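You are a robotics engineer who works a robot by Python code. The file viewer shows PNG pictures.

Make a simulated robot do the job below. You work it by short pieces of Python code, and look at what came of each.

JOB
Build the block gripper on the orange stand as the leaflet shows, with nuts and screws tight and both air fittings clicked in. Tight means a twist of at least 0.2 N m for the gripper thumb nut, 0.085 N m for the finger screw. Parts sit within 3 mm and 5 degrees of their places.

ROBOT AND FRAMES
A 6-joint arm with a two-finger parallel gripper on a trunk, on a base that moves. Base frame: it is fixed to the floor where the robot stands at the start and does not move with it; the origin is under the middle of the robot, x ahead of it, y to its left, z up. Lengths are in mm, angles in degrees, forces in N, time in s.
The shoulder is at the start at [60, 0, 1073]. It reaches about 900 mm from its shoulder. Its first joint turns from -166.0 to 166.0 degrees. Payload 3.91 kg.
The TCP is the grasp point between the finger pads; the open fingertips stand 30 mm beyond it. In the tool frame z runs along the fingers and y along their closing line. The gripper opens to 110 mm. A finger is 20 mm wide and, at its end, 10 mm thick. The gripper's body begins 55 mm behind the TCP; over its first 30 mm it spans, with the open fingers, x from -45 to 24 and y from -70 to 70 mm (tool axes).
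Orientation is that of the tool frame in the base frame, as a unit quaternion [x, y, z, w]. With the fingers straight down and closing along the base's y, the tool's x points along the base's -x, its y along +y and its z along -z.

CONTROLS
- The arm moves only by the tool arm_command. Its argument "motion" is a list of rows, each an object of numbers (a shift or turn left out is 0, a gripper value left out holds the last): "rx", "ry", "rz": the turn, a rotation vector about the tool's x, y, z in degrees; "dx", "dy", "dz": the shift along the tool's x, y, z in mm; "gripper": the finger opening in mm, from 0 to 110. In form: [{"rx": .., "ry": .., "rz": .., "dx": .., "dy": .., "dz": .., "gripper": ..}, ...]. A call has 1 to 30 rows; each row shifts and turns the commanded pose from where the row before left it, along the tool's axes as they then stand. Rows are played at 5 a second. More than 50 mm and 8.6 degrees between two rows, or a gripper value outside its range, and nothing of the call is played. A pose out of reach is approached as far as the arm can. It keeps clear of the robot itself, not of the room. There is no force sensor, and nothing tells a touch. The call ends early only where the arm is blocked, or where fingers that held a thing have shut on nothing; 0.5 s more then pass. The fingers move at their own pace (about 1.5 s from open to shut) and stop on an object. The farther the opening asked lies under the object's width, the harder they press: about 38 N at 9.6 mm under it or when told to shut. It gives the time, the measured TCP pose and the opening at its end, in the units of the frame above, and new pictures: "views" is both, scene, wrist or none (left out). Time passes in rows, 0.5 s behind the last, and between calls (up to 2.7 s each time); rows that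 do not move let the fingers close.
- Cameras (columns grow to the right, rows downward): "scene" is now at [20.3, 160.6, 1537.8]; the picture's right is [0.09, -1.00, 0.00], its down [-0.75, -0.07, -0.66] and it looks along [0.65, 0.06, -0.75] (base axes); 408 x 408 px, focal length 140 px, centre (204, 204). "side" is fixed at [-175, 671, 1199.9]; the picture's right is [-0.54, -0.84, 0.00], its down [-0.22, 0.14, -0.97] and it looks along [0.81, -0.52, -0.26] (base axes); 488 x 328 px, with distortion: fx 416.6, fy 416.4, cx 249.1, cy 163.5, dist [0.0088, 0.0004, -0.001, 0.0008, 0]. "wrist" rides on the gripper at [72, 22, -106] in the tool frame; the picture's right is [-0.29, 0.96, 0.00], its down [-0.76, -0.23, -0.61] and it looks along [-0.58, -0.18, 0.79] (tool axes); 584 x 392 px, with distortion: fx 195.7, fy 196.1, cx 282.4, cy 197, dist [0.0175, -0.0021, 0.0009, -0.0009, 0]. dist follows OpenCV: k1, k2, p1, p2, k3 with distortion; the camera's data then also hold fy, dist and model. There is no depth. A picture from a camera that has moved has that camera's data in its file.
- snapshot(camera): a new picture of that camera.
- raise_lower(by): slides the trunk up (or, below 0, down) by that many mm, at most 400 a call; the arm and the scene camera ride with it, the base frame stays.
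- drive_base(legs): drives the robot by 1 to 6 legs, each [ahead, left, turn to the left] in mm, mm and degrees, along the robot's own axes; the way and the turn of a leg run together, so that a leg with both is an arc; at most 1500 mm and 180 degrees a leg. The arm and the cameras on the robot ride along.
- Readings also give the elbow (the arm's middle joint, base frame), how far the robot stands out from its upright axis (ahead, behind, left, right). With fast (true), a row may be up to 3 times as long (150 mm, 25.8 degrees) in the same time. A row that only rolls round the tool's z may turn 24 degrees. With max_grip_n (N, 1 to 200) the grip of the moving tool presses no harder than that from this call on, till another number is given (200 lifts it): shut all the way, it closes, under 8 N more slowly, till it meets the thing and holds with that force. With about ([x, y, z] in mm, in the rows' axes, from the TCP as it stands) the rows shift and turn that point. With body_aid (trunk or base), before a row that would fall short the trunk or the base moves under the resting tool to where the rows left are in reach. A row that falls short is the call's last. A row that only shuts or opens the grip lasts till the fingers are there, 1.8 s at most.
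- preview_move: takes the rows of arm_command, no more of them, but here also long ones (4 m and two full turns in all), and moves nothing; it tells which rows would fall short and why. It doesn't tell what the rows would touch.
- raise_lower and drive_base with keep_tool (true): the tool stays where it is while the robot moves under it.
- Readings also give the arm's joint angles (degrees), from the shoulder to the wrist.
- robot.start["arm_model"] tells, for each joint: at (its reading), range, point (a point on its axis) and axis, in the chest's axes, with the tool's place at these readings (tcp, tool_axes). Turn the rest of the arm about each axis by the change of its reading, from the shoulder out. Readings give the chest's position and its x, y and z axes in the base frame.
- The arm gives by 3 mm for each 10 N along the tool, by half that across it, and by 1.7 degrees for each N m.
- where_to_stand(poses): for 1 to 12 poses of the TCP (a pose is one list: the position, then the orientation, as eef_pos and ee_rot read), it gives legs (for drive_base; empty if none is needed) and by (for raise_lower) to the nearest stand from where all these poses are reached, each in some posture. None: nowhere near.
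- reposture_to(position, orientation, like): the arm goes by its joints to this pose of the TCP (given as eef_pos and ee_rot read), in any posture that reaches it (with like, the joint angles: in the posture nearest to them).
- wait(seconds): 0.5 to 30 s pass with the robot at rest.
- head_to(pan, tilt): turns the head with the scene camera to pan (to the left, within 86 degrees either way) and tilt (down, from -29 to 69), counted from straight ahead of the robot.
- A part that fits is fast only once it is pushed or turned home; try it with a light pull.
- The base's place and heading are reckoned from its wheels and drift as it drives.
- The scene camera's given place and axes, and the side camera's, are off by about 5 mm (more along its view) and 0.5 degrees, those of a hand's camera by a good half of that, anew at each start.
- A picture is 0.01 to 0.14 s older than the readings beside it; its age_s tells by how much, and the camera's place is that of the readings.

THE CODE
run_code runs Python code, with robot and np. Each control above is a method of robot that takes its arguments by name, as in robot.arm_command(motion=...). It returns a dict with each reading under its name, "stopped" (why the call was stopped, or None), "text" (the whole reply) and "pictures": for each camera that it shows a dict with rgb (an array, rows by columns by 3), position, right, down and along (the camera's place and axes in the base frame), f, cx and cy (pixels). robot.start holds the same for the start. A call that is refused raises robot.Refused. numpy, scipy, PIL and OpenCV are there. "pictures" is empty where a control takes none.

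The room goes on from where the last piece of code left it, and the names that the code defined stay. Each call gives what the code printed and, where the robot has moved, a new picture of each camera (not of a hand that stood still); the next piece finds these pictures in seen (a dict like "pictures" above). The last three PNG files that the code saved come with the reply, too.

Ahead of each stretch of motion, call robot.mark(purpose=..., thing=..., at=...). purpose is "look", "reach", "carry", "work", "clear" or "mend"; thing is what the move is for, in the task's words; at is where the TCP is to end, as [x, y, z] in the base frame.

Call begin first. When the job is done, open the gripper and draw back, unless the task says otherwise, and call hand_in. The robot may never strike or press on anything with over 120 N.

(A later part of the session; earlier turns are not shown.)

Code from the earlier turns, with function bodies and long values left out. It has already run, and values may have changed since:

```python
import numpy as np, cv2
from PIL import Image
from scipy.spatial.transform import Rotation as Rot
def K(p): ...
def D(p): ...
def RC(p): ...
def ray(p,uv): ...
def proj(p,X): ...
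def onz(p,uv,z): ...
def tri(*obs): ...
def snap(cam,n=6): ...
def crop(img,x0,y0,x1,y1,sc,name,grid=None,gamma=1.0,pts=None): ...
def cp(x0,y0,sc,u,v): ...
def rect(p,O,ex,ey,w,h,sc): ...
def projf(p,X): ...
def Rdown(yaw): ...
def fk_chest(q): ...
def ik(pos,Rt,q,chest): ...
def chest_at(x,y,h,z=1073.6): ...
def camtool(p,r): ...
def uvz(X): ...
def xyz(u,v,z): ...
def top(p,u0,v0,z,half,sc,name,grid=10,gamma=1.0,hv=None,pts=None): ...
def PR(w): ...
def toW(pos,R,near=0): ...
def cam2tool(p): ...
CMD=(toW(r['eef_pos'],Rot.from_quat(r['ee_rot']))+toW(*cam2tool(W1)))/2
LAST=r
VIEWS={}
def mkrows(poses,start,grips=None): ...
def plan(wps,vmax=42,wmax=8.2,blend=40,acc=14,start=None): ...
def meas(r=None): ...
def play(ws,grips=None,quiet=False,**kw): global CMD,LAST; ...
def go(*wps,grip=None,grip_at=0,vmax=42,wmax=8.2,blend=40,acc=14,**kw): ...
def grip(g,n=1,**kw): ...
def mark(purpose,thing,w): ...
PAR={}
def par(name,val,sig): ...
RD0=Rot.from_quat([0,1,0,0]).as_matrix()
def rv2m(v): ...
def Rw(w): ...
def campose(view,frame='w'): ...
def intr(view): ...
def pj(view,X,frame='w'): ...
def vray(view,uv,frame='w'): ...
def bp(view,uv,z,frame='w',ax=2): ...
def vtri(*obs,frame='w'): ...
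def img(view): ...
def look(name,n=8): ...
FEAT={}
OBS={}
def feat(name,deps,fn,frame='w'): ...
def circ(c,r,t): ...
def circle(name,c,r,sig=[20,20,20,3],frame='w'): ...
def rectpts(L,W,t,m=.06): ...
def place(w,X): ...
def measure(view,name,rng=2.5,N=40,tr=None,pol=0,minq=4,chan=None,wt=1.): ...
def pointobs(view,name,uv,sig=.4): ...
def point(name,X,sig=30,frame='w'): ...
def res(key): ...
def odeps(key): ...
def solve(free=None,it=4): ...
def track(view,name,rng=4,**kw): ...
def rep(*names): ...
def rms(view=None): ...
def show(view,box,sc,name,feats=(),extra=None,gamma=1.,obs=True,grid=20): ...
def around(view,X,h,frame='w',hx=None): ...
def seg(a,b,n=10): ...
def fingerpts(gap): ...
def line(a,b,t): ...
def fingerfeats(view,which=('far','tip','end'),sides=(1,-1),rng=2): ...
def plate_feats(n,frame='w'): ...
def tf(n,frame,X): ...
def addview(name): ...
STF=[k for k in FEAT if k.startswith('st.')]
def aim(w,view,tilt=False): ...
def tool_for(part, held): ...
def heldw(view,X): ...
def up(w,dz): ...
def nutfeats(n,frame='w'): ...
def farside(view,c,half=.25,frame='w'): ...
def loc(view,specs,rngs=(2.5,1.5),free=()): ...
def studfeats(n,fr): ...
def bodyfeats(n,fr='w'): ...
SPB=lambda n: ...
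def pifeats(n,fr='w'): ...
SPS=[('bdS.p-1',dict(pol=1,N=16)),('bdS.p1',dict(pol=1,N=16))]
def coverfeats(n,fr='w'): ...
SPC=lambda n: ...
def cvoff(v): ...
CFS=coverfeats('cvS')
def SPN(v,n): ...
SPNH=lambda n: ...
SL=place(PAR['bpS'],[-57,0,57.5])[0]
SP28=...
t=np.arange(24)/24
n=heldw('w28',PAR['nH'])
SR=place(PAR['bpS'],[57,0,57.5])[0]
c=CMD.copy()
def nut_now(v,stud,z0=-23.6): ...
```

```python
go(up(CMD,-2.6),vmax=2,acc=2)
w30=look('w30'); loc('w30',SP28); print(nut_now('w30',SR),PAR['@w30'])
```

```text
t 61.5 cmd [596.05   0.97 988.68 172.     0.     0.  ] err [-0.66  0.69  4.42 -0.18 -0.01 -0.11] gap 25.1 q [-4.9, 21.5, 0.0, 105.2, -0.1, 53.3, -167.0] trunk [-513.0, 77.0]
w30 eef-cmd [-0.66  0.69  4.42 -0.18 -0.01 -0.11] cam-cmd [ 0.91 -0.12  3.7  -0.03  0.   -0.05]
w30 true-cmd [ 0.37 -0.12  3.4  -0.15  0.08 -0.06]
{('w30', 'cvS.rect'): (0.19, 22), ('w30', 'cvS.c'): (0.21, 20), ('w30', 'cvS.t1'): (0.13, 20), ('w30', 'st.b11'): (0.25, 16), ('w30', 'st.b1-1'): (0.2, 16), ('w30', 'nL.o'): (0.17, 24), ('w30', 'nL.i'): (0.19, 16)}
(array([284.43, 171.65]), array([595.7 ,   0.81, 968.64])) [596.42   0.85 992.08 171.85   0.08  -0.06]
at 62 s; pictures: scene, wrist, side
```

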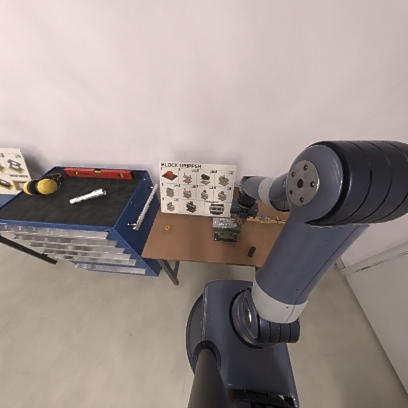

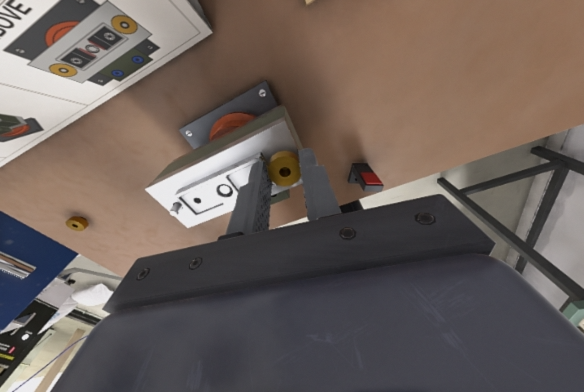

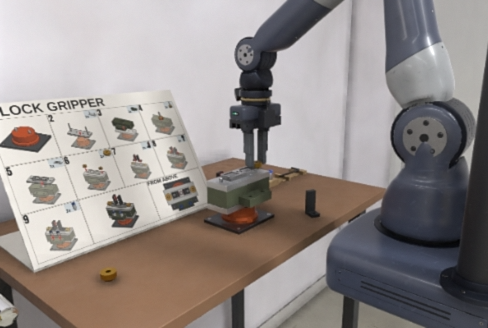

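```python
def rollsteps(ang,step=23.5):
    n=max(1,int(np.ceil(abs(ang)/step)))
    if n<3: return np.full(n,ang/n)
    w=np.r_[.5,np.ones(n-1),.5]; return w*ang/w.sum()
def roll(ang,ctr=(0,0),pre=None,post=None,step=23.5,quiet=False,**kw):
    """turn clockwise (seen from above) by ang about the point ctr (upright tool frame); pre/post: (shift in table frame, gripper)"""
    global CMD,LAST
    rows=[]; c=CMD.copy()
    def shift(x):
        nonlocal c
        c2=c.copy(); c2[:3]+=x[0]; r=mkrows([PR(c2)],PR(c),[x[1]]); c=c2; return r
    for x in (pre or []): rows+=shift(x)
    rows+=[{'rz':round(float(a),4)} for a in rollsteps(ang,step)]
    p,R=PR(c); a=np.array([-ctr[0],ctr[1],0.]); R2=R*Rot.from_euler('z',ang,degrees=True); c=toW(p+R.apply(a)-R2.apply(a),R2,c[3]-ang)
    for x in (post or []): rows+=shift(x)
    if np.hypot(*ctr)>0: kw['about']=[float(x) for x in a]
    LAST=robot.arm_command(motion=rows,**kw); CMD=c
    if LAST['stopped']: print('STOPPED',LAST['text']); raise RuntimeError('stopped')
    if not quiet: print('t',LAST['time_s'],'cmd',CMD,'err',meas()-CMD,'gap',LAST['finger_gap'],'q',LAST['joint angles'])
mark('work','thumb nut',CMD)
roll(334,ctr=PAR['nH'][:2],step=20)
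w31=look('w31'); loc('w31',SP28[:5]); print(nut_now('w31',SR),PAR['@w31'])
show('w31',(150,70,350,220),6,'a.png',CFS+['nH.o','nH.i'],gamma=.8)
```

```text
t 65.5 cmd [ 595.98    1.36  988.68 -162.      0.      0.  ] err [ 0.77  0.28  2.02 -0.06  0.11 -0.04] gap 25.1 q [-4.8, 21.5, 0.0, 105.4, 0.1, 53.0, 166.6]
w31 eef-cmd [ 0.77  0.28  2.02 -0.06  0.11 -0.04] cam-cmd [ 1.46 -0.45  3.15  0.04  0.06  0.02]
w31 true-cmd [ 0.51 -0.02  2.71  0.02  0.1  -0.01]
{('w31', 'cvS.rect'): (0.17, 22), ('w31', 'cvS.c'): (0.2, 20), ('w31', 'cvS.t1'): (0.14, 20), ('w31', 'st.b11'): (0.29, 16), ('w31', 'st.b1-1'): (0.3, 16)}
(array([284.47, 171.59]), array([595.68,   0.97, 967.55])) [ 596.49    1.34  991.4  -161.98    0.1    -0.01]
at 65 s; pictures: scene, wrist, side, a.png
```

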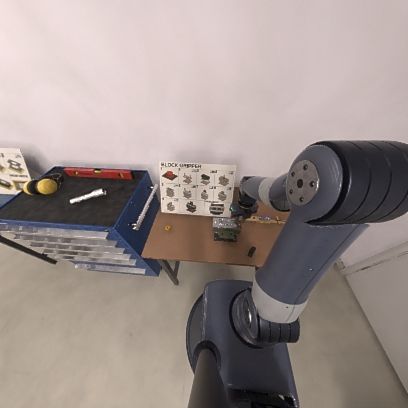

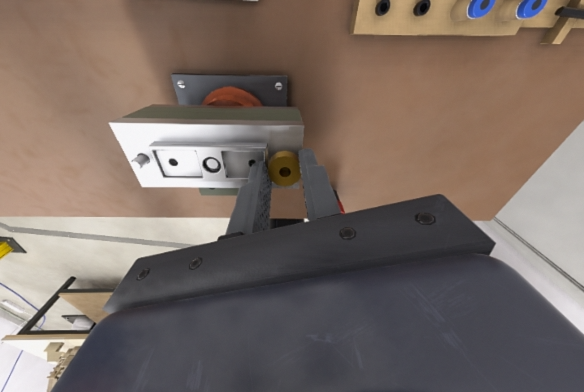

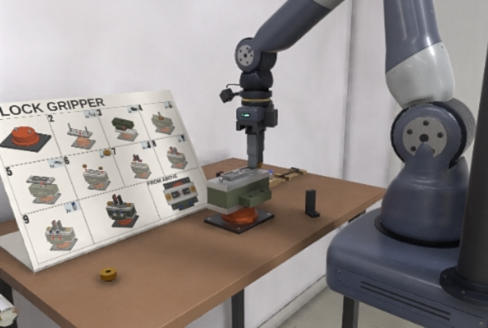

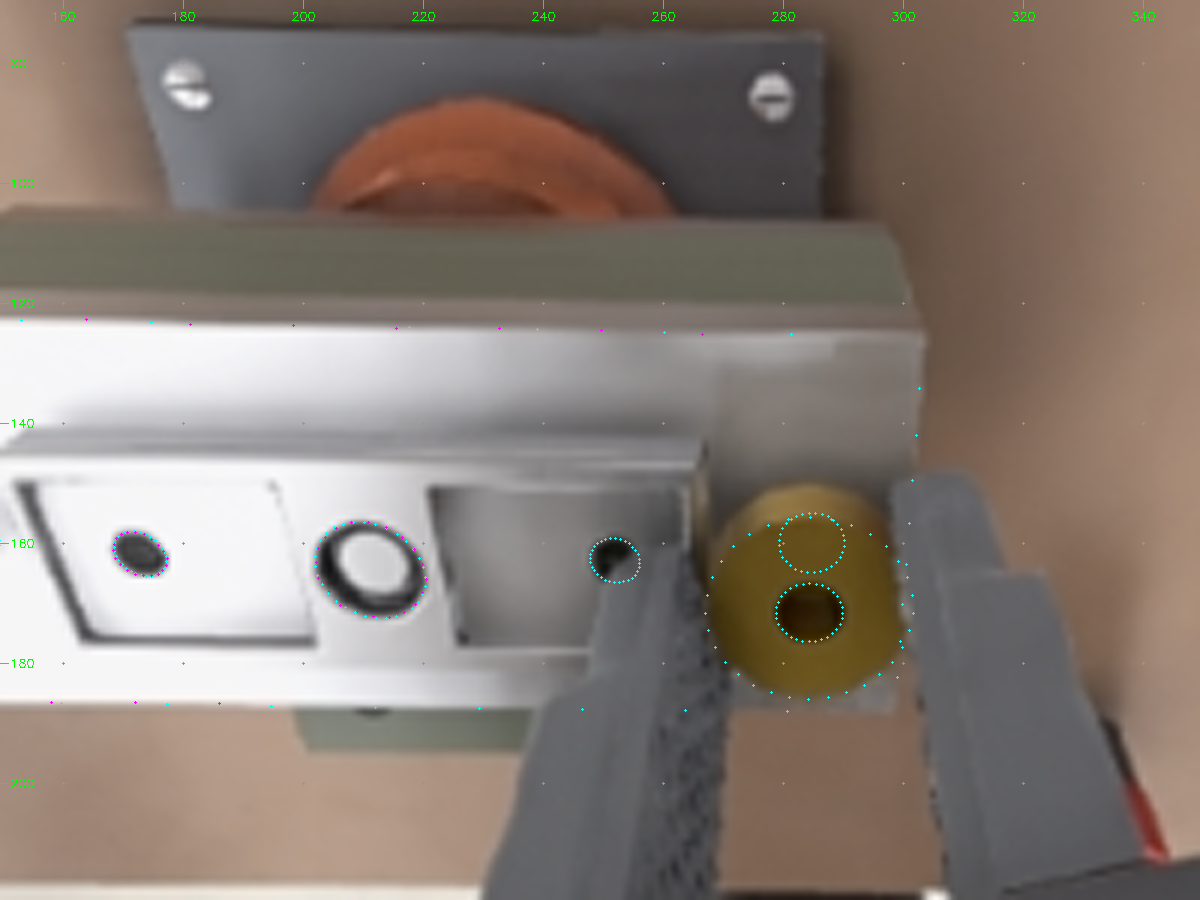

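```python
d=np.array([595.2,.95,990.3])-CMD[:3]
roll(-334,pre=[(d*[0,0,1],36),(d*[1,1,0],None),(np.zeros(3),None)])
w32=look('w32'); loc('w32',SP28); print(nut_now('w32',SR),PAR['@w32'])
show('w32',(200,100,350,220),6,'a.png',CFS,gamma=.8)
```

```text
t 69.8 cmd [595.2    0.95 990.3  172.     0.     0.  ] err [-0.21  0.1   0.4   0.06 -0.02 -0.23] gap 36.0 q [-4.8, 21.4, 0.0, 105.5, -0.3, 53.1, -167.2]
w32 eef-cmd [-0.21  0.1   0.4   0.06 -0.02 -0.23] cam-cmd [ 0.79 -1.15  2.11  0.27 -0.01 -0.27]
w32 true-cmd [ 0.25 -0.76  0.75  0.1   0.07 -0.23]
{('w32', 'cvS.rect'): (0.18, 22), ('w32', 'cvS.c'): (0.42, 20), ('w32', 'cvS.t1'): (0.18, 20), ('w32', 'st.b11'): (0.17, 16), ('w32', 'st.b1-1'): (0.21, 16), ('w32', 'nL.o'): (0.25, 24), ('w32', 'nL.i'): (0.17, 16)}
(array([283.  , 170.89]), array([595.69,   0.79, 967.51])) [595.45   0.19 991.05 172.1    0.07  -0.23]
at 70 s; pictures: scene, wrist, side, a.png
```

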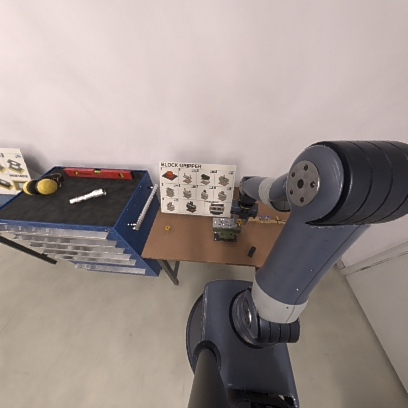

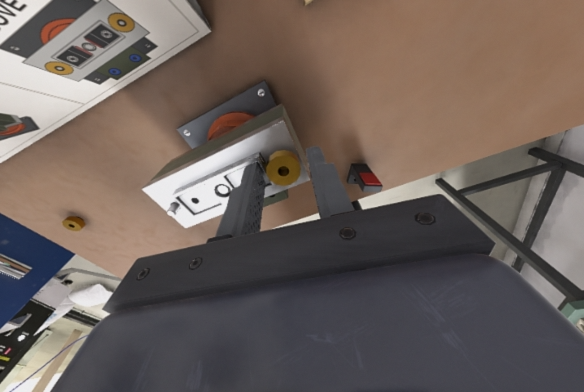

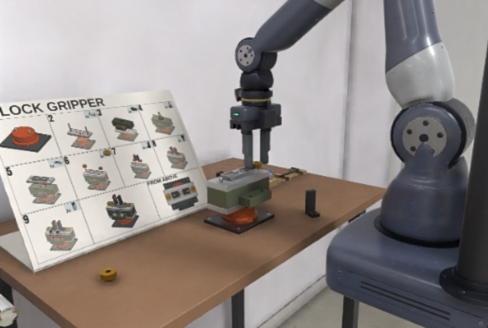

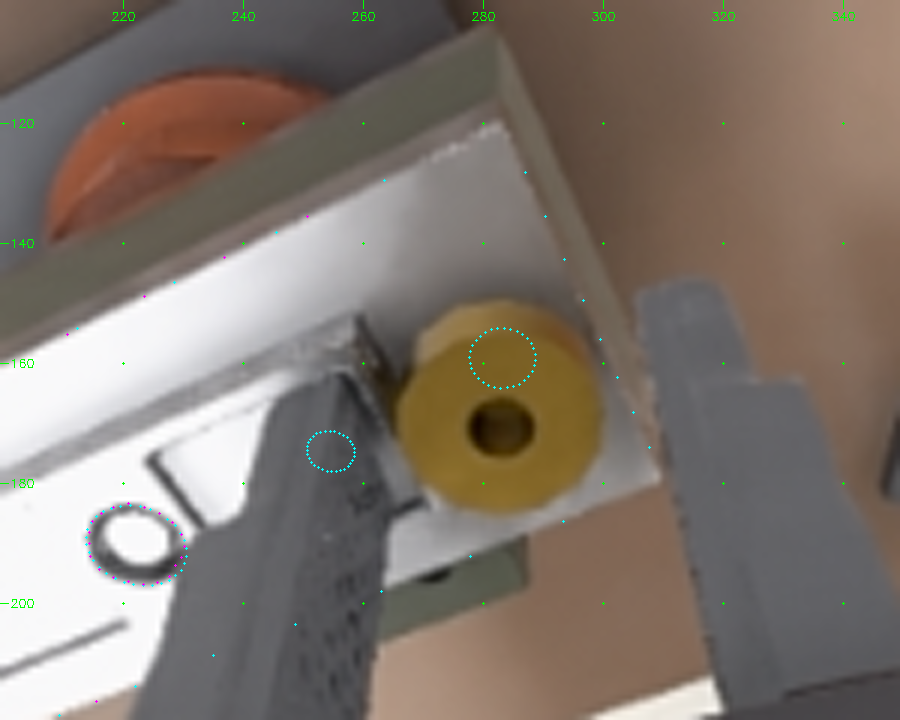

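```python
NV=33
def nv():
    global NV; NV+=1; return 'w%d'%(NV-1)
def qlook(specs,n=4):
    import io,contextlib
    v=nv()
    with contextlib.redirect_stdout(io.StringIO()):
        look(v,n); loc(v,specs)
    return v
Z3=np.zeros(3)
def stroke(ang,specs,stud,first=Z3,close=True,step=23.5):
    roll(ang,pre=([(first,None)] if np.any(first) else [])+([(Z3,0)] if close else []),quiet=True,step=step)
    v=qlook(specs); print(v,'turned',ang,'nut',nut_now(v,stud,-25)[1],'true-cmd',PAR['@'+v]-CMD,'gap',LAST['finger_gap'],'q7',LAST['joint angles'][6]); return v
def back(ang,specs,stud):
    roll(-ang,pre=[(Z3,34)],quiet=True)
    v=qlook(specs); print(v,'back  nut',nut_now(v,stud,-25)[1],'true',PAR['@'+v],'gap',LAST['finger_gap']); return v
stroke(334,SP28[:5],SR,first=np.array([0,.3,-.4])); back(334,SP28,SR)
stroke(334,SP28[:5],SR); v=back(334,SP28,SR)
show(v,(200,100,350,220),6,'a.png',CFS,gamma=.8)
show(v+'.s',(235,145,280,190),18,'b.png',gamma=.7)
```

```text
w33 turned 334 nut [595.68   1.01 966.46] true-cmd [ 0.52 -0.25  0.04 -0.19 -0.11  0.15] gap 23.5 q7 166.6
w34 back  nut [595.66   0.71 966.36] true [595.77   0.28 990.7  171.87  -0.02  -0.25] gap 34.6
w35 turned 334 nut [595.68   0.91 965.17] true-cmd [ 0.6  -0.31  0.17  0.03 -0.05  0.13] gap 25.0 q7 166.4
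w36 back  nut [595.68   0.75 965.17] true [596.21  -0.08 990.54 172.04  -0.13   0.08] gap 34.1
at 87 s; pictures: scene, wrist, side, a.png, b.png
```

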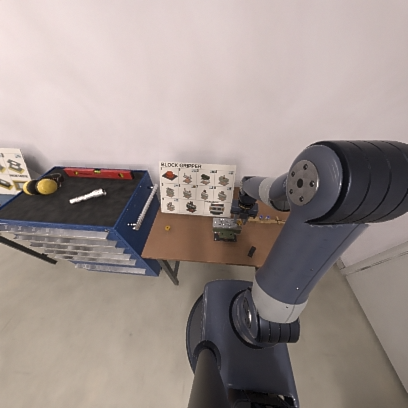

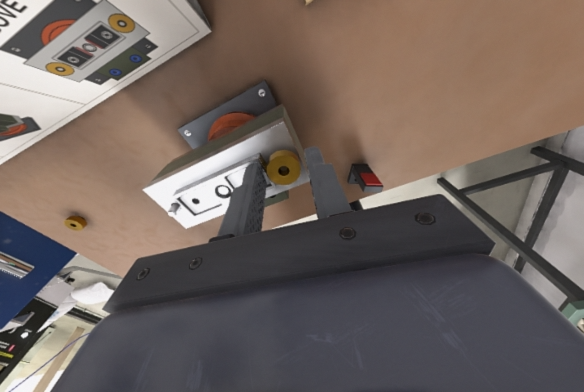

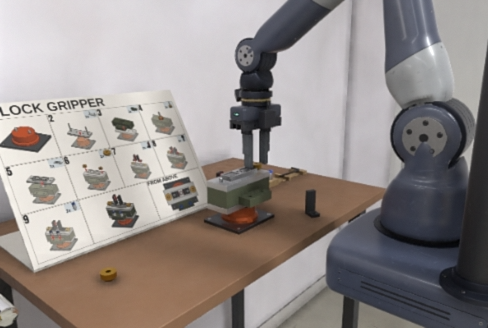

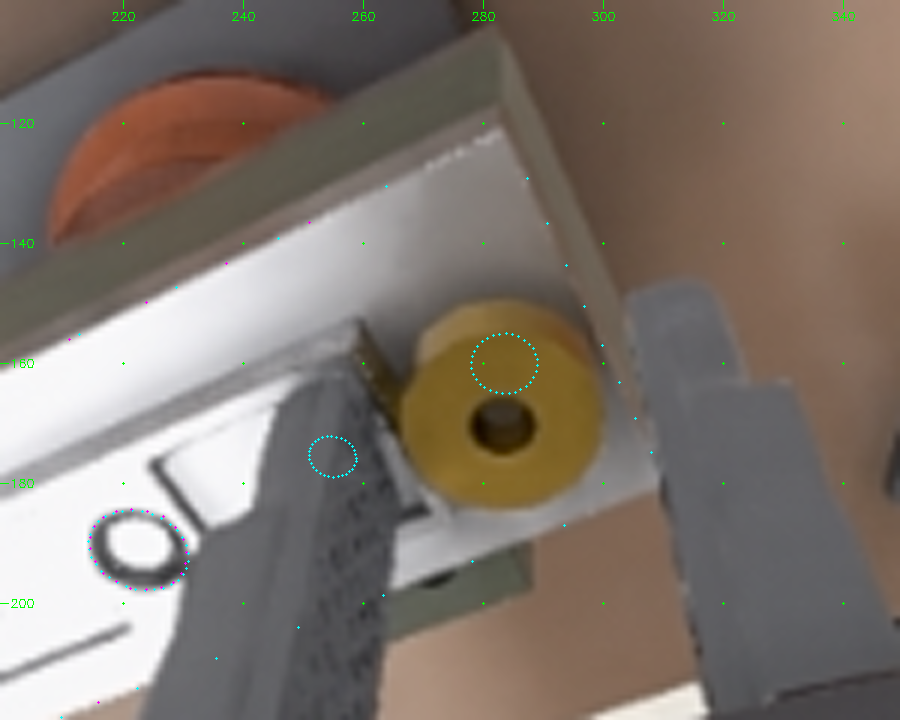

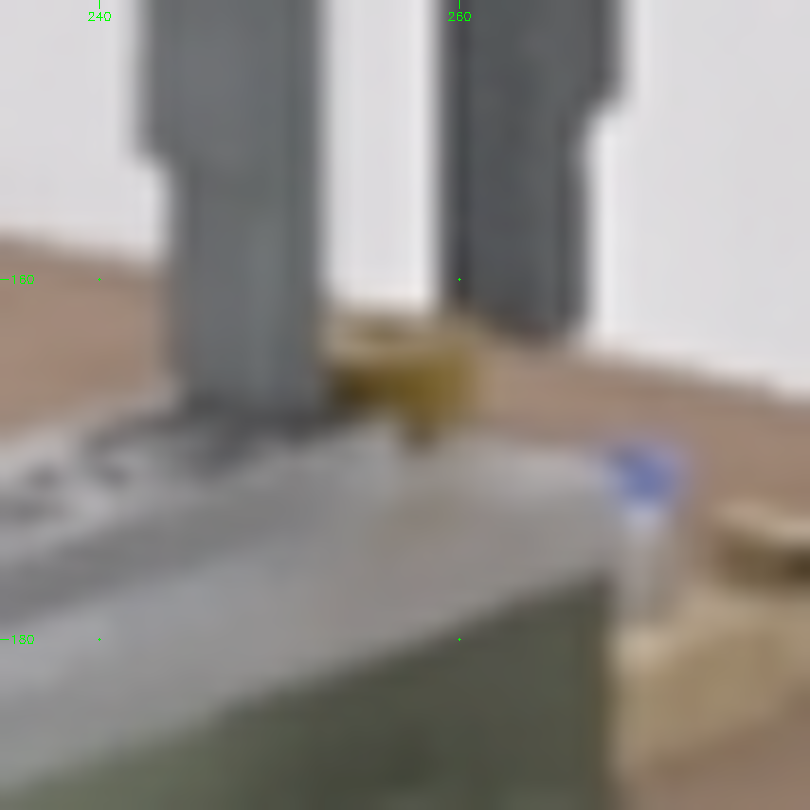

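```python
v=stroke(334,SP28[:5],SR,first=np.array([-.2,.2,-.6]))
```

```text
w37 turned 334 nut [595.68   0.91 964.05] true-cmd [ 0.45 -0.53  0.67 -0.04  0.08 -0.02] gap 23.1 q7 166.7
at 91 s; pictures: scene, wrist, side
```

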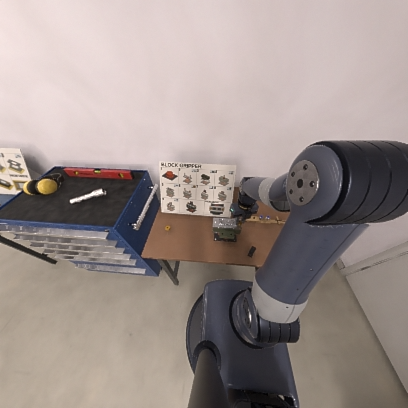

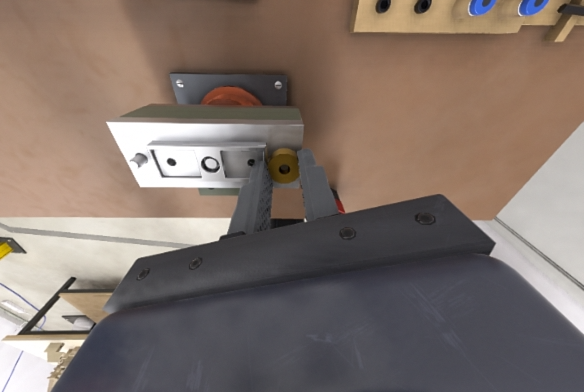

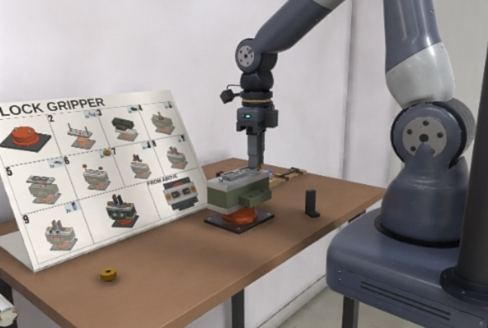

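```python
BOXW={}   # name: (pose [u,v,z,yaw], lo, hi)
BOXT={}
def setboxes():
    BOXW['asm']=(PAR['cvS'][:4].copy(),np.array([-69.5,-27.5,-60]),np.array([69.5,27.5,-.6]))
    BOXW['blk']=(PAR['bdS'][:4].copy(),np.array([-35.5,27,-37]),np.array([35.5,59,-18.6]))
    BOXW['rim']=(PAR['cvS'][:4].copy(),np.array([-44,-15,0]),np.array([44,15,5.2]))
setboxes()
def hitbox(o,X,lo,hi):
    d=X-o; d=np.where(np.abs(d)<1e-9,1e-9,d); t1=(lo-o)/d;t2=(hi-o)/d
    a=np.minimum(t1,t2).max(1); b=np.maximum(t1,t2).min(1); return (a<b)&(a<1)&(b>0)
BODYPOLY=np.array([[45,392],[100,312],[134,252],[440,190],[500,240],[584,290],[584,392]],np.float32)
def visible(view,X):
    o=campose(view)[0]; h=np.zeros(len(X),bool)
    for w,lo,hi in BOXW.values():
        R=rv2m([0,0,w[3]]); h|=hitbox((o-w[:3])@R,(X-w[:3])@R,lo,hi)
    v=view[:-2] if view.endswith('.s') else view
    w=PAR['@'+v]; R=Rw(w); ot=(o-w[:3])@R; Xt=(X-w[:3])@R; g=VIEWS[v]['gap']/2
    B=list(BOXT.values())
    for s in (1,-1):
        for (ya,yb,z0,z1,x) in((g-1.5,g+13,0,32,12),(g-1.5,g+22,-60,9,12.5)):
            B.append((np.array([-x,min(s*ya,s*yb),z0]),np.array([x,max(s*ya,s*yb),z1])))
    for lo,hi in B: h|=hitbox(ot,Xt,np.array(lo),np.array(hi))
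    if v==view: h|=np.array([cv2.pointPolygonTest(BODYPOLY,(float(a),float(b)),False)>=0 for a,b in pj(view,X)])
    return ~h
_measure=measure
def measure(view,name,rng=2.5,vis=False,**kw):
    n=_measure(view,name,rng,**kw)
    if vis and (view,name) in OBS:
        o=OBS[(view,name)]; ok=visible(view,FEAT[name][1](o['t']))
        if ok.sum()<5: OBS.pop((view,name)); return 0
        for k in('t','M','N'): o[k]=o[k][ok]
        n=ok.sum()
    return n
def vis(sp): return [(n,dict(kw,vis=True)) for n,kw in sp]
SPG=vis([('cvS.rect',dict(N=60)),('cvS.c',dict(pol=1,N=20)),('cvS.t1',dict(pol=1,N=20)),('cvS.t-1',dict(pol=1,N=20))]+SPS+[('st.b'+b,dict(pol=-1,N=16,wt=.6)) for b in('11','1-1','-11','-1-1')]+[('rack',dict(pol=-1,N=60)),('nL.i',dict(pol=1,N=16))])
BOXW['nutR']=(np.r_[SR[:2],948,0],np.array([-13.5,-13.5,0]),np.array([13.5,13.5,18]))
back(334,SPG,SR)
v=stroke(112,SPG,SR)
if PAR['@'+v][3]-CMD[3]<.45: v=stroke(111,SPG,SR,close=False)
show(v,(200,60,400,220),5,'a.png',CFS,gamma=.8)
```

```text
w38 back  nut [595.69   0.78 962.05] true [596.01   0.55 988.21 171.88  -0.14  -0.09] gap 34.3
w39 turned 112 nut [595.26   1.21 963.05] true-cmd [-0.24 -1.29  1.39 -0.16  0.11 -0.2 ] gap 23.6 q7 -55.0
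w40 turned 111 nut [594.78   0.4  963.84] true-cmd [ 0.96 -2.39  1.59  0.18  0.05  0.26] gap 23.7 q7 56.2
at 100 s; pictures: scene, wrist, side, a.png
```

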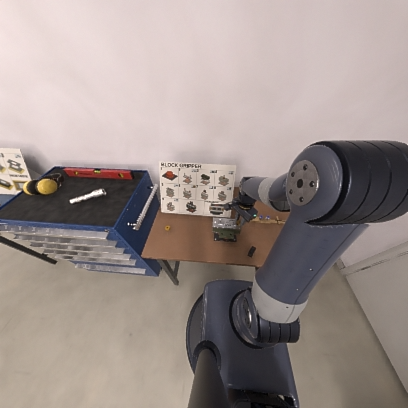

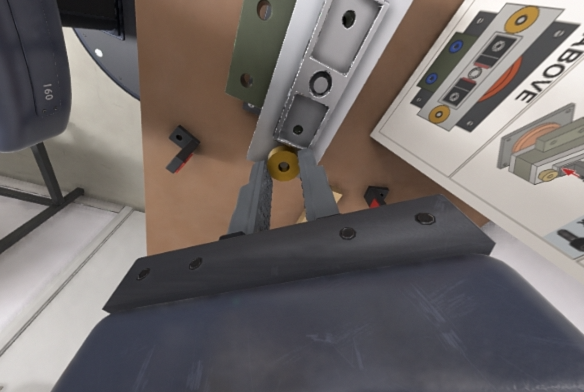

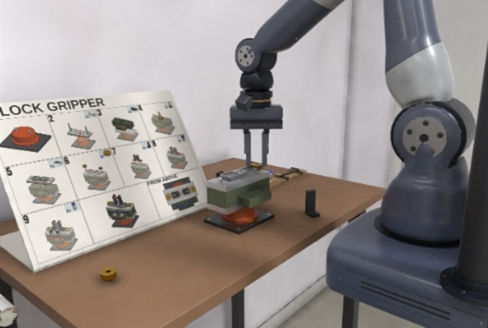

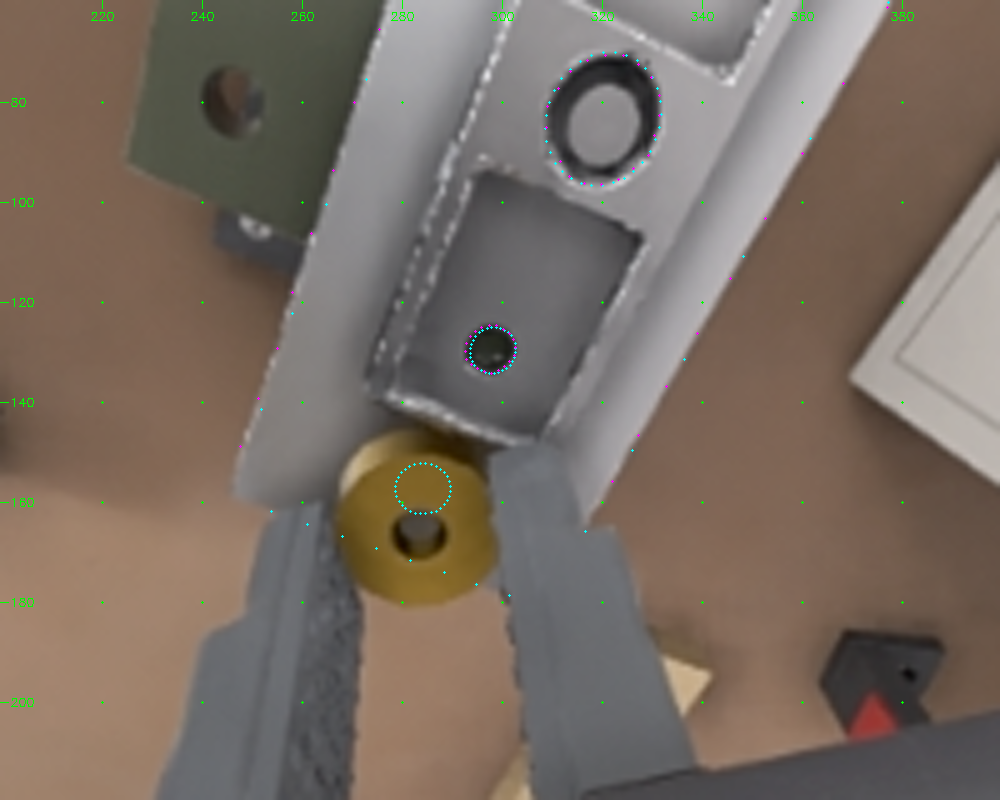

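```python
for i in range(28,41):
    v='w%d'%i; p=VIEWS[v]; print(v,'yaw',round(p['cmd'][3]),'cmd',p['cmd'][:3],'read-cmd',(p['eef']+p['camw'])/2-p['cmd'],'fit',PAR['@'+v]-p['cmd'])
for v in ('w38','w39','w40'): rms(v)
ims=[]
for v in ('w36','w37','w38','w39','w40'):
    show(v,(250,135,320,200),7,'t.png',['n@'+v+'.i','n@'+v+'.o'],gamma=.8); ims.append(np.array(Image.open('t.png')))
ims.append(ims[0]*0)
Image.fromarray(np.vstack([np.hstack(ims[:3]),np.hstack(ims[3:])])).save('a.png')
show('w38',(130,60,350,230),6,'b.png',CFS+STF[2:],gamma=.8)
import os; os.remove('t.png')
```

```text
w28 yaw 172 cmd [595.35   1.37 998.78] read-cmd [ 1.03 -0.34  1.17 -0.03  0.05 -0.11] fit [ 0.34 -0.23  1.19 -0.12  0.12 -0.07]
w29 yaw 172 cmd [596.05   0.97 991.28] read-cmd [ 0.12  0.28  1.45 -0.1  -0.08  0.01] fit [ 0.46 -0.21  1.   -0.14  0.03 -0.06]
w30 yaw 172 cmd [596.05   0.97 988.68] read-cmd [ 0.12  0.28  4.06 -0.11 -0.   -0.08] fit [ 0.37 -0.12  3.4  -0.15  0.08 -0.06]
w31 yaw -162 cmd [595.98   1.36 988.68] read-cmd [ 1.11 -0.09  2.58 -0.01  0.09 -0.01] fit [ 0.51 -0.02  2.71  0.02  0.1  -0.01]
w32 yaw 172 cmd [595.2    0.95 990.3 ] read-cmd [ 0.29 -0.53  1.26  0.16 -0.02 -0.25] fit [ 0.25 -0.76  0.75  0.1   0.07 -0.23]
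w33 yaw -162 cmd [595.2    1.25 989.9 ] read-cmd [ 0.76 -0.16 -0.31 -0.18 -0.13  0.15] fit [ 0.52 -0.25  0.04 -0.19 -0.11  0.15]
w34 yaw 172 cmd [595.2    1.25 989.9 ] read-cmd [ 1.21 -2.    1.64 -0.07 -0.11 -0.23] fit [ 0.57 -0.97  0.8  -0.13 -0.02 -0.25]
w35 yaw -162 cmd [595.2    1.25 989.9 ] read-cmd [-0.   -0.84  0.64  0.1  -0.13  0.2 ] fit [ 0.6  -0.31  0.17  0.03 -0.05  0.13]
w36 yaw 172 cmd [595.2    1.25 989.9 ] read-cmd [ 1.14 -0.73  1.89  0.15 -0.31  0.15] fit [ 1.01 -1.33  0.64  0.04 -0.13  0.08]
w37 yaw -162 cmd [595.     1.45 989.3 ] read-cmd [ 0.58 -0.34  0.83 -0.03  0.07  0.01] fit [ 0.45 -0.53  0.67 -0.04  0.08 -0.02]
w38 yaw 172 cmd [595.     1.45 989.3 ] read-cmd [ 0.51 -0.85  1.3   0.07 -0.02 -0.33] fit [ 1.01 -0.9  -1.09 -0.12 -0.14 -0.09]
w39 yaw 60 cmd [595.     1.45 989.3 ] read-cmd [ 0.15 -0.72  2.59 -0.1   0.16 -0.08] fit [-0.24 -1.29  1.39 -0.16  0.11 -0.2 ]
w40 yaw -51 cmd [595.     1.45 989.3 ] read-cmd [ 0.57 -0.81  1.54 -0.21 -0.2   0.21] fit [ 0.96 -2.39  1.59  0.18  0.05  0.26]
{('w38', 'cvS.rect'): (0.31, 39), ('w38', 'cvS.c'): (0.17, 6), ('w38', 'cvS.t1'): (0.18, 20), ('w38', 'st.b11'): (0.73, 16), ('w38', 'st.b1-1'): (0.43, 16), ('w38', 'nL.i'): (0.14, 16), ('w38', 'bdS.p-1'): (1.11, 5)}
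{('w39', 'cvS.rect'): (0.98, 16), ('w39', 'bdS.p-1'): (0.2, 16), ('w39', 'bdS.p1'): (0.1, 16), ('w39', 'st.b-1-1'): (0.42, 16), ('w39', 'rack'): (0.13, 56)}
{('w40', 'cvS.rect'): (0.73, 23), ('w40', 'cvS.c'): (0.4, 19), ('w40', 'cvS.t1'): (0.84, 20), ('w40', 'cvS.t-1'): (0.53, 20), ('w40', 'bdS.p-1'): (0.54, 16), ('w40', 'bdS.p1'): (0.46, 11), ('w40', 'st.b-1-1'): (1.13, 6)}
at 100 s; pictures: a.png, b.png
```

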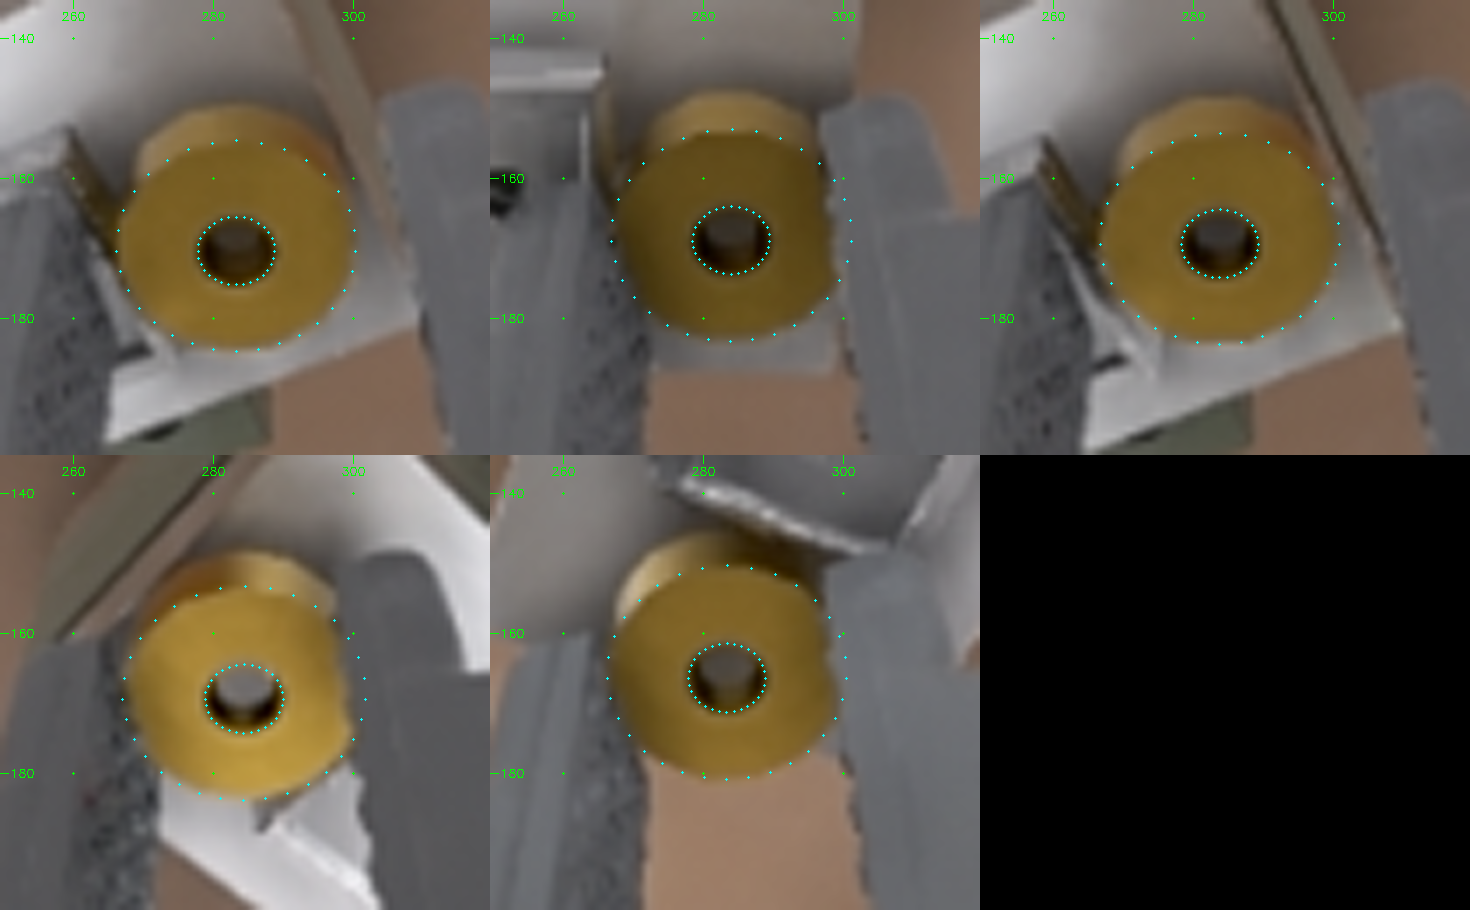

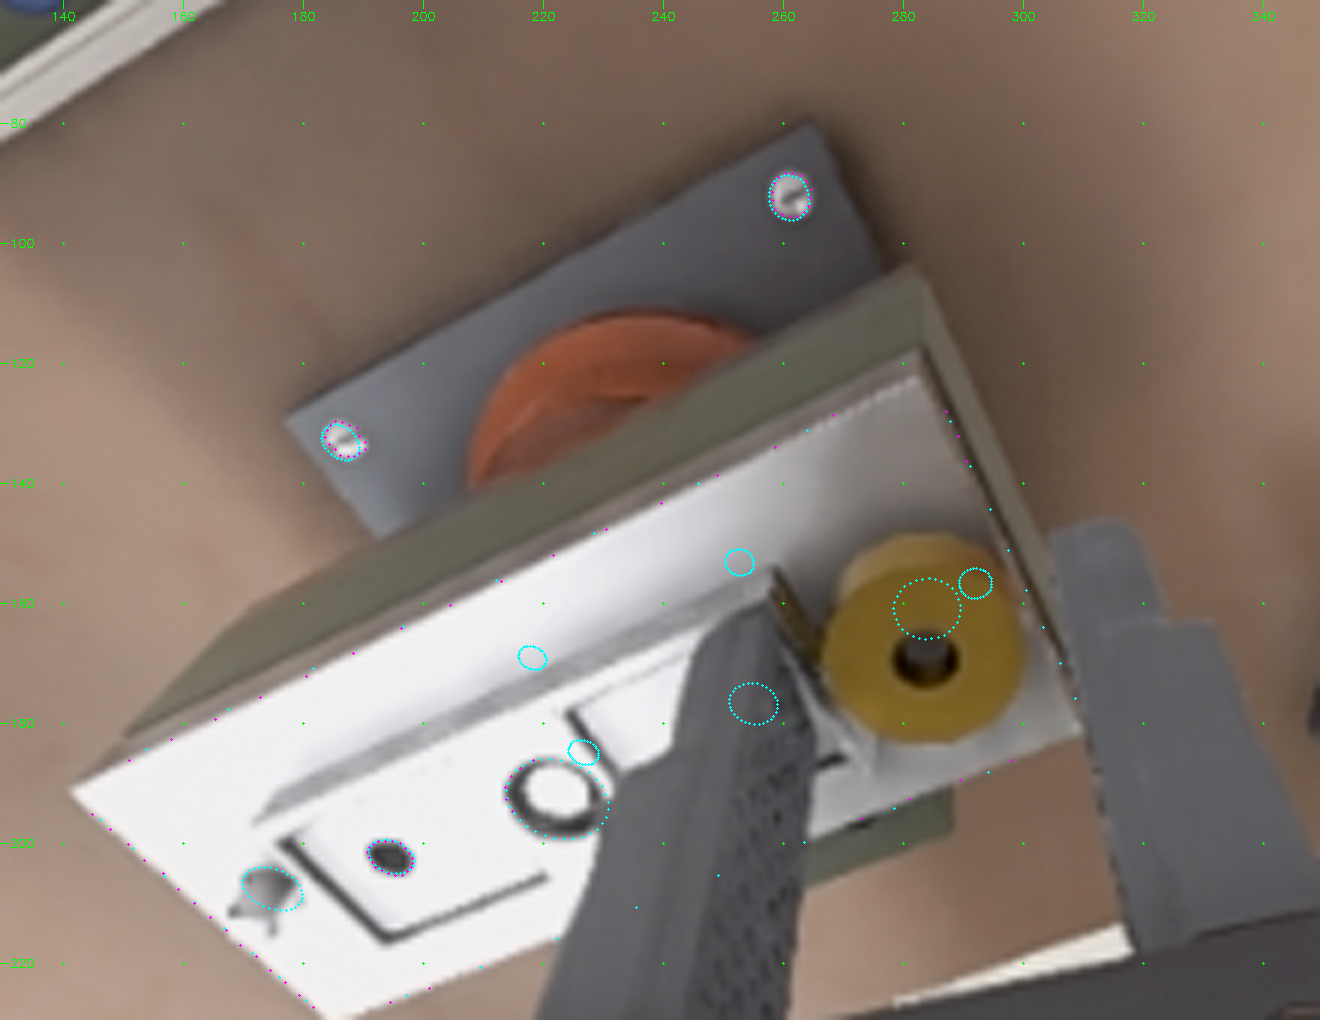

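```python
par('rimdim',[88,30,10],[3,3,3]); par('pock',[25,33,24],[2,2,2])
def rimfeats(n,fr='w'):
    feat(n+'.rim',[n,'rimdim'],lambda t:tf(n,fr,rectpts(*PAR['rimdim'][:2],t)+[0,0,PAR['rimdim'][2]]),fr)
    feat(n+'.rim0',[n,'rimdim'],lambda t:tf(n,fr,rectpts(*PAR['rimdim'][:2],t)),fr)
    for s in (1,-1):
        feat(n+'.pk%d'%s,[n,'rimdim','pock'],lambda t,s=s:tf(n,fr,rectpts(*PAR['pock'][1:],t)+[s*PAR['pock'][0],0,PAR['rimdim'][2]]),fr)
        feat(n+'.pf%d'%s,[n,'cvdim2','pock'],lambda t,s=s:tf(n,fr,rectpts(*PAR['pock'][1:],t)+[s*PAR['pock'][0],0,PAR['cvdim2'][1]]),fr)
rimfeats('cvS'); rimfeats('cvH','t'); rimfeats('cv')
def incv(X,n='cvS'): return (np.array(X)-PAR[n][:3])@rv2m([0,0,PAR[n][3]])
# rim corner seen in w31: foot and top of the back right corner
f=bp('w31',cp(150,70,6,706,437),PAR['cvS'][2]); print('foot',incv(f),'top',incv(bp('w31',cp(150,70,6,699,474),f[0],ax=0)))
for v in ('w36','w37','w38','w39','w40'):
    for k in [k for k in OBS if k[0]==v]: OBS.pop(k)
    addview(v); nm='cv@'+v; par(nm,PAR['cvS'],[1,1,.1,.7]); coverfeats(nm); nb='bd@'+v; par(nb,PAR['bdS'],[1,1,.1,.7]); bodyfeats(nb)
    sp=[(n.replace('cvS',nm).replace('bdS',nb),kw) for n,kw in SPG]
    loc(v,sp,free=[nm,nb]); print('   cover',PAR[nm]-PAR['cvS'],'body',PAR[nb]-PAR['bdS'],nut_now(v,SR,-25)[1])
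show('w31',(140,125,290,200),10,'a.png',['cvS.rim','cvS.rim0','cvS.pk1','cvS.pk-1'])
show('w22',(230,100,325,230),10,'b.png',['cvH.rim','cvH.rim0','cvH.pk1','cvH.pk-1'])
```

```text
foot [-43.22 -14.86   0.  ] top [-43.07 -14.86  11.59]
w36 true-cmd [ 1.22 -1.16  0.81  0.08 -0.18  0.02]
{('w36', 'cv@w36.rect'): (0.22, 39), ('w36', 'cv@w36.c'): (0.16, 8), ('w36', 'cv@w36.t1'): (0.13, 20), ('w36', 'bd@w36.p-1'): (0.31, 7), ('w36', 'st.b11'): (0.19, 16), ('w36', 'st.b1-1'): (0.13, 16), ('w36', 'nL.i'): (0.2, 16)}
   cover [0.1  0.22 0.01 0.15] body [ 0.9   0.23 -0.    0.07] [595.76   0.95 965.14]
w37 true-cmd [ 0.72 -0.57  0.51  0.1   0.05 -0.02]
{('w37', 'cv@w37.rect'): (0.26, 43), ('w37', 'cv@w37.c'): (0.19, 20), ('w37', 'cv@w37.t1'): (0.17, 20), ('w37', 'cv@w37.t-1'): (0.11, 7), ('w37', 'st.b11'): (0.26, 15), ('w37', 'st.b1-1'): (0.21, 16), ('w37', 'rack'): (0.32, 29)}
   cover [ 0.25 -0.14 -0.    0.22] body [0. 0. 0. 0.] [595.68   0.86 963.42]
w38 true-cmd [ 0.74 -0.02  0.37 -0.11  0.03 -0.31]
{('w38', 'cv@w38.rect'): (0.2, 37), ('w38', 'cv@w38.c'): (0.27, 8), ('w38', 'cv@w38.t1'): (0.12, 20), ('w38', 'st.b11'): (0.25, 16), ('w38', 'st.b1-1'): (0.14, 16), ('w38', 'nL.i'): (0.14, 16), ('w38', 'bd@w38.p-1'): (0.14, 5)}
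   cover [-0.77  1.77  0.03  0.13] body [ 0.55 -0.13 -0.    0.15] [595.94   1.35 964.39]
w39 true-cmd [-0.21 -0.99  1.13 -0.23  0.13 -0.12]
{('w39', 'cv@w39.rect'): (0.05, 23), ('w39', 'bd@w39.p-1'): (0.09, 16), ('w39', 'bd@w39.p1'): (0.07, 16), ('w39', 'st.b-1-1'): (0.32, 16), ('w39', 'rack'): (0.15, 56)}
   cover [-0.37 -1.16 -0.    0.05] body [0.3  0.21 0.   0.16] [595.16   1.31 963.2 ]
w40 true-cmd [ 0.54 -1.04  0.91 -0.12 -0.18  0.17]
{('w40', 'cv@w40.rect'): (0.23, 23), ('w40', 'cv@w40.c'): (0.54, 19), ('w40', 'cv@w40.t1'): (0.41, 20), ('w40', 'cv@w40.t-1'): (0.25, 20), ('w40', 'bd@w40.p-1'): (0.55, 16), ('w40', 'bd@w40.p1'): (0.2, 11), ('w40', 'st.b-1-1'): (0.08, 6)}
   cover [-0.28  1.46  0.03 -0.79] body [ 0.4   0.76 -0.02 -0.76] [594.96   0.47 960.76]
at 100 s; pictures: a.png, b.png
```

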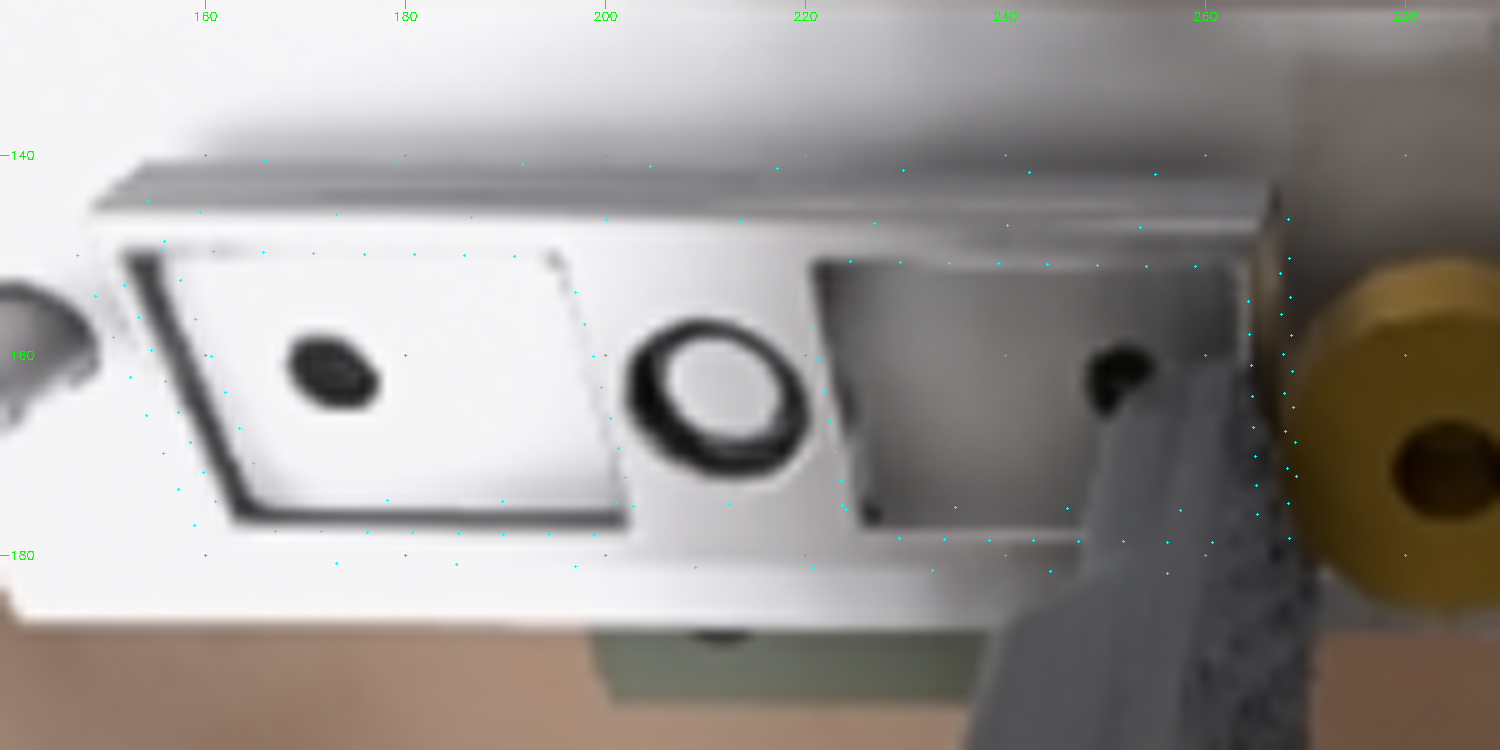

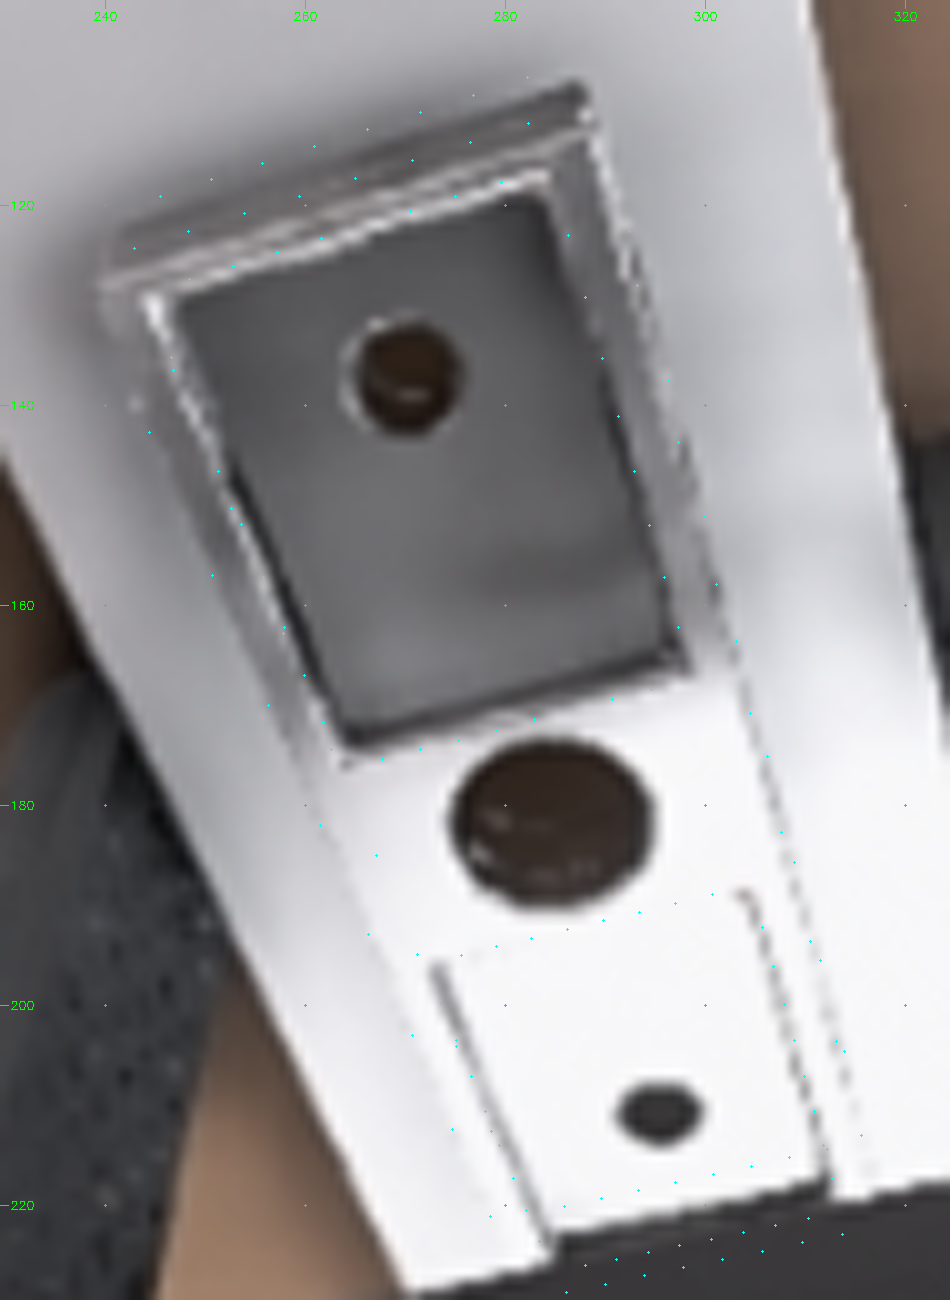

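```python
TIP=31.7
def qlook2(n=4,extra=()):
    import io,contextlib
    v=nv()
    with contextlib.redirect_stdout(io.StringIO()):
        look(v,n); nm='cv@'+v; par(nm,PAR['cvS'],[1,1,.1,.7]); coverfeats(nm); nb='bd@'+v; par(nb,PAR['bdS'],[1,1,.1,.7]); bodyfeats(nb)
        loc(v,[(n.replace('cvS',nm).replace('bdS',nb),kw) for n,kw in SPG]+list(extra),free=[nm,nb])
    return v
def nutrep(v,stud,tag):
    p=VIEWS[v]; c,X=nut_now(v,stud,-27)
    print(v,tag,'px',c,'nut',X,'\n    fit',PAR['@'+v]-CMD,'read',(p['eef']+p['camw'])/2-p['cmd'],'cover',PAR['cv@'+v]-PAR['cvS'],'gap',LAST['finger_gap'],'q7',LAST['joint angles'][6])
def stroke(ang,stud,first=Z3,close=True,step=23.5,**kw):
    roll(ang,pre=([(first,None)] if np.any(first) else [])+([(Z3,0)] if close else []),quiet=True,step=step,**kw)
    v=qlook2(); nutrep(v,stud,'turn'); return v
def back(ang,stud,first=Z3):
    roll(-ang,pre=[(Z3,34)]+([(first,None)] if np.any(first) else []),quiet=True)
    v=qlook2(); nutrep(v,stud,'back'); return v
v=stroke(111,SR,first=np.array([0,.3,.5]),close=False,step=16)
show(v,(140,100,330,210),7,'a.png',['cv@'+v+'.rect'],gamma=.8)
```

```text
w41 turn px [284.65 169.62] nut [595.65   1.47 965.19] 
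    fit [ 0.95  0.18  1.01  0.46 -0.18  0.2 ] read [ 1.42  0.18  1.65  0.45 -0.21  0.21] cover [-0.87  1.59  0.   -0.62] gap 24.5 q7 166.2
at 102 s; pictures: scene, wrist, side, a.png
```

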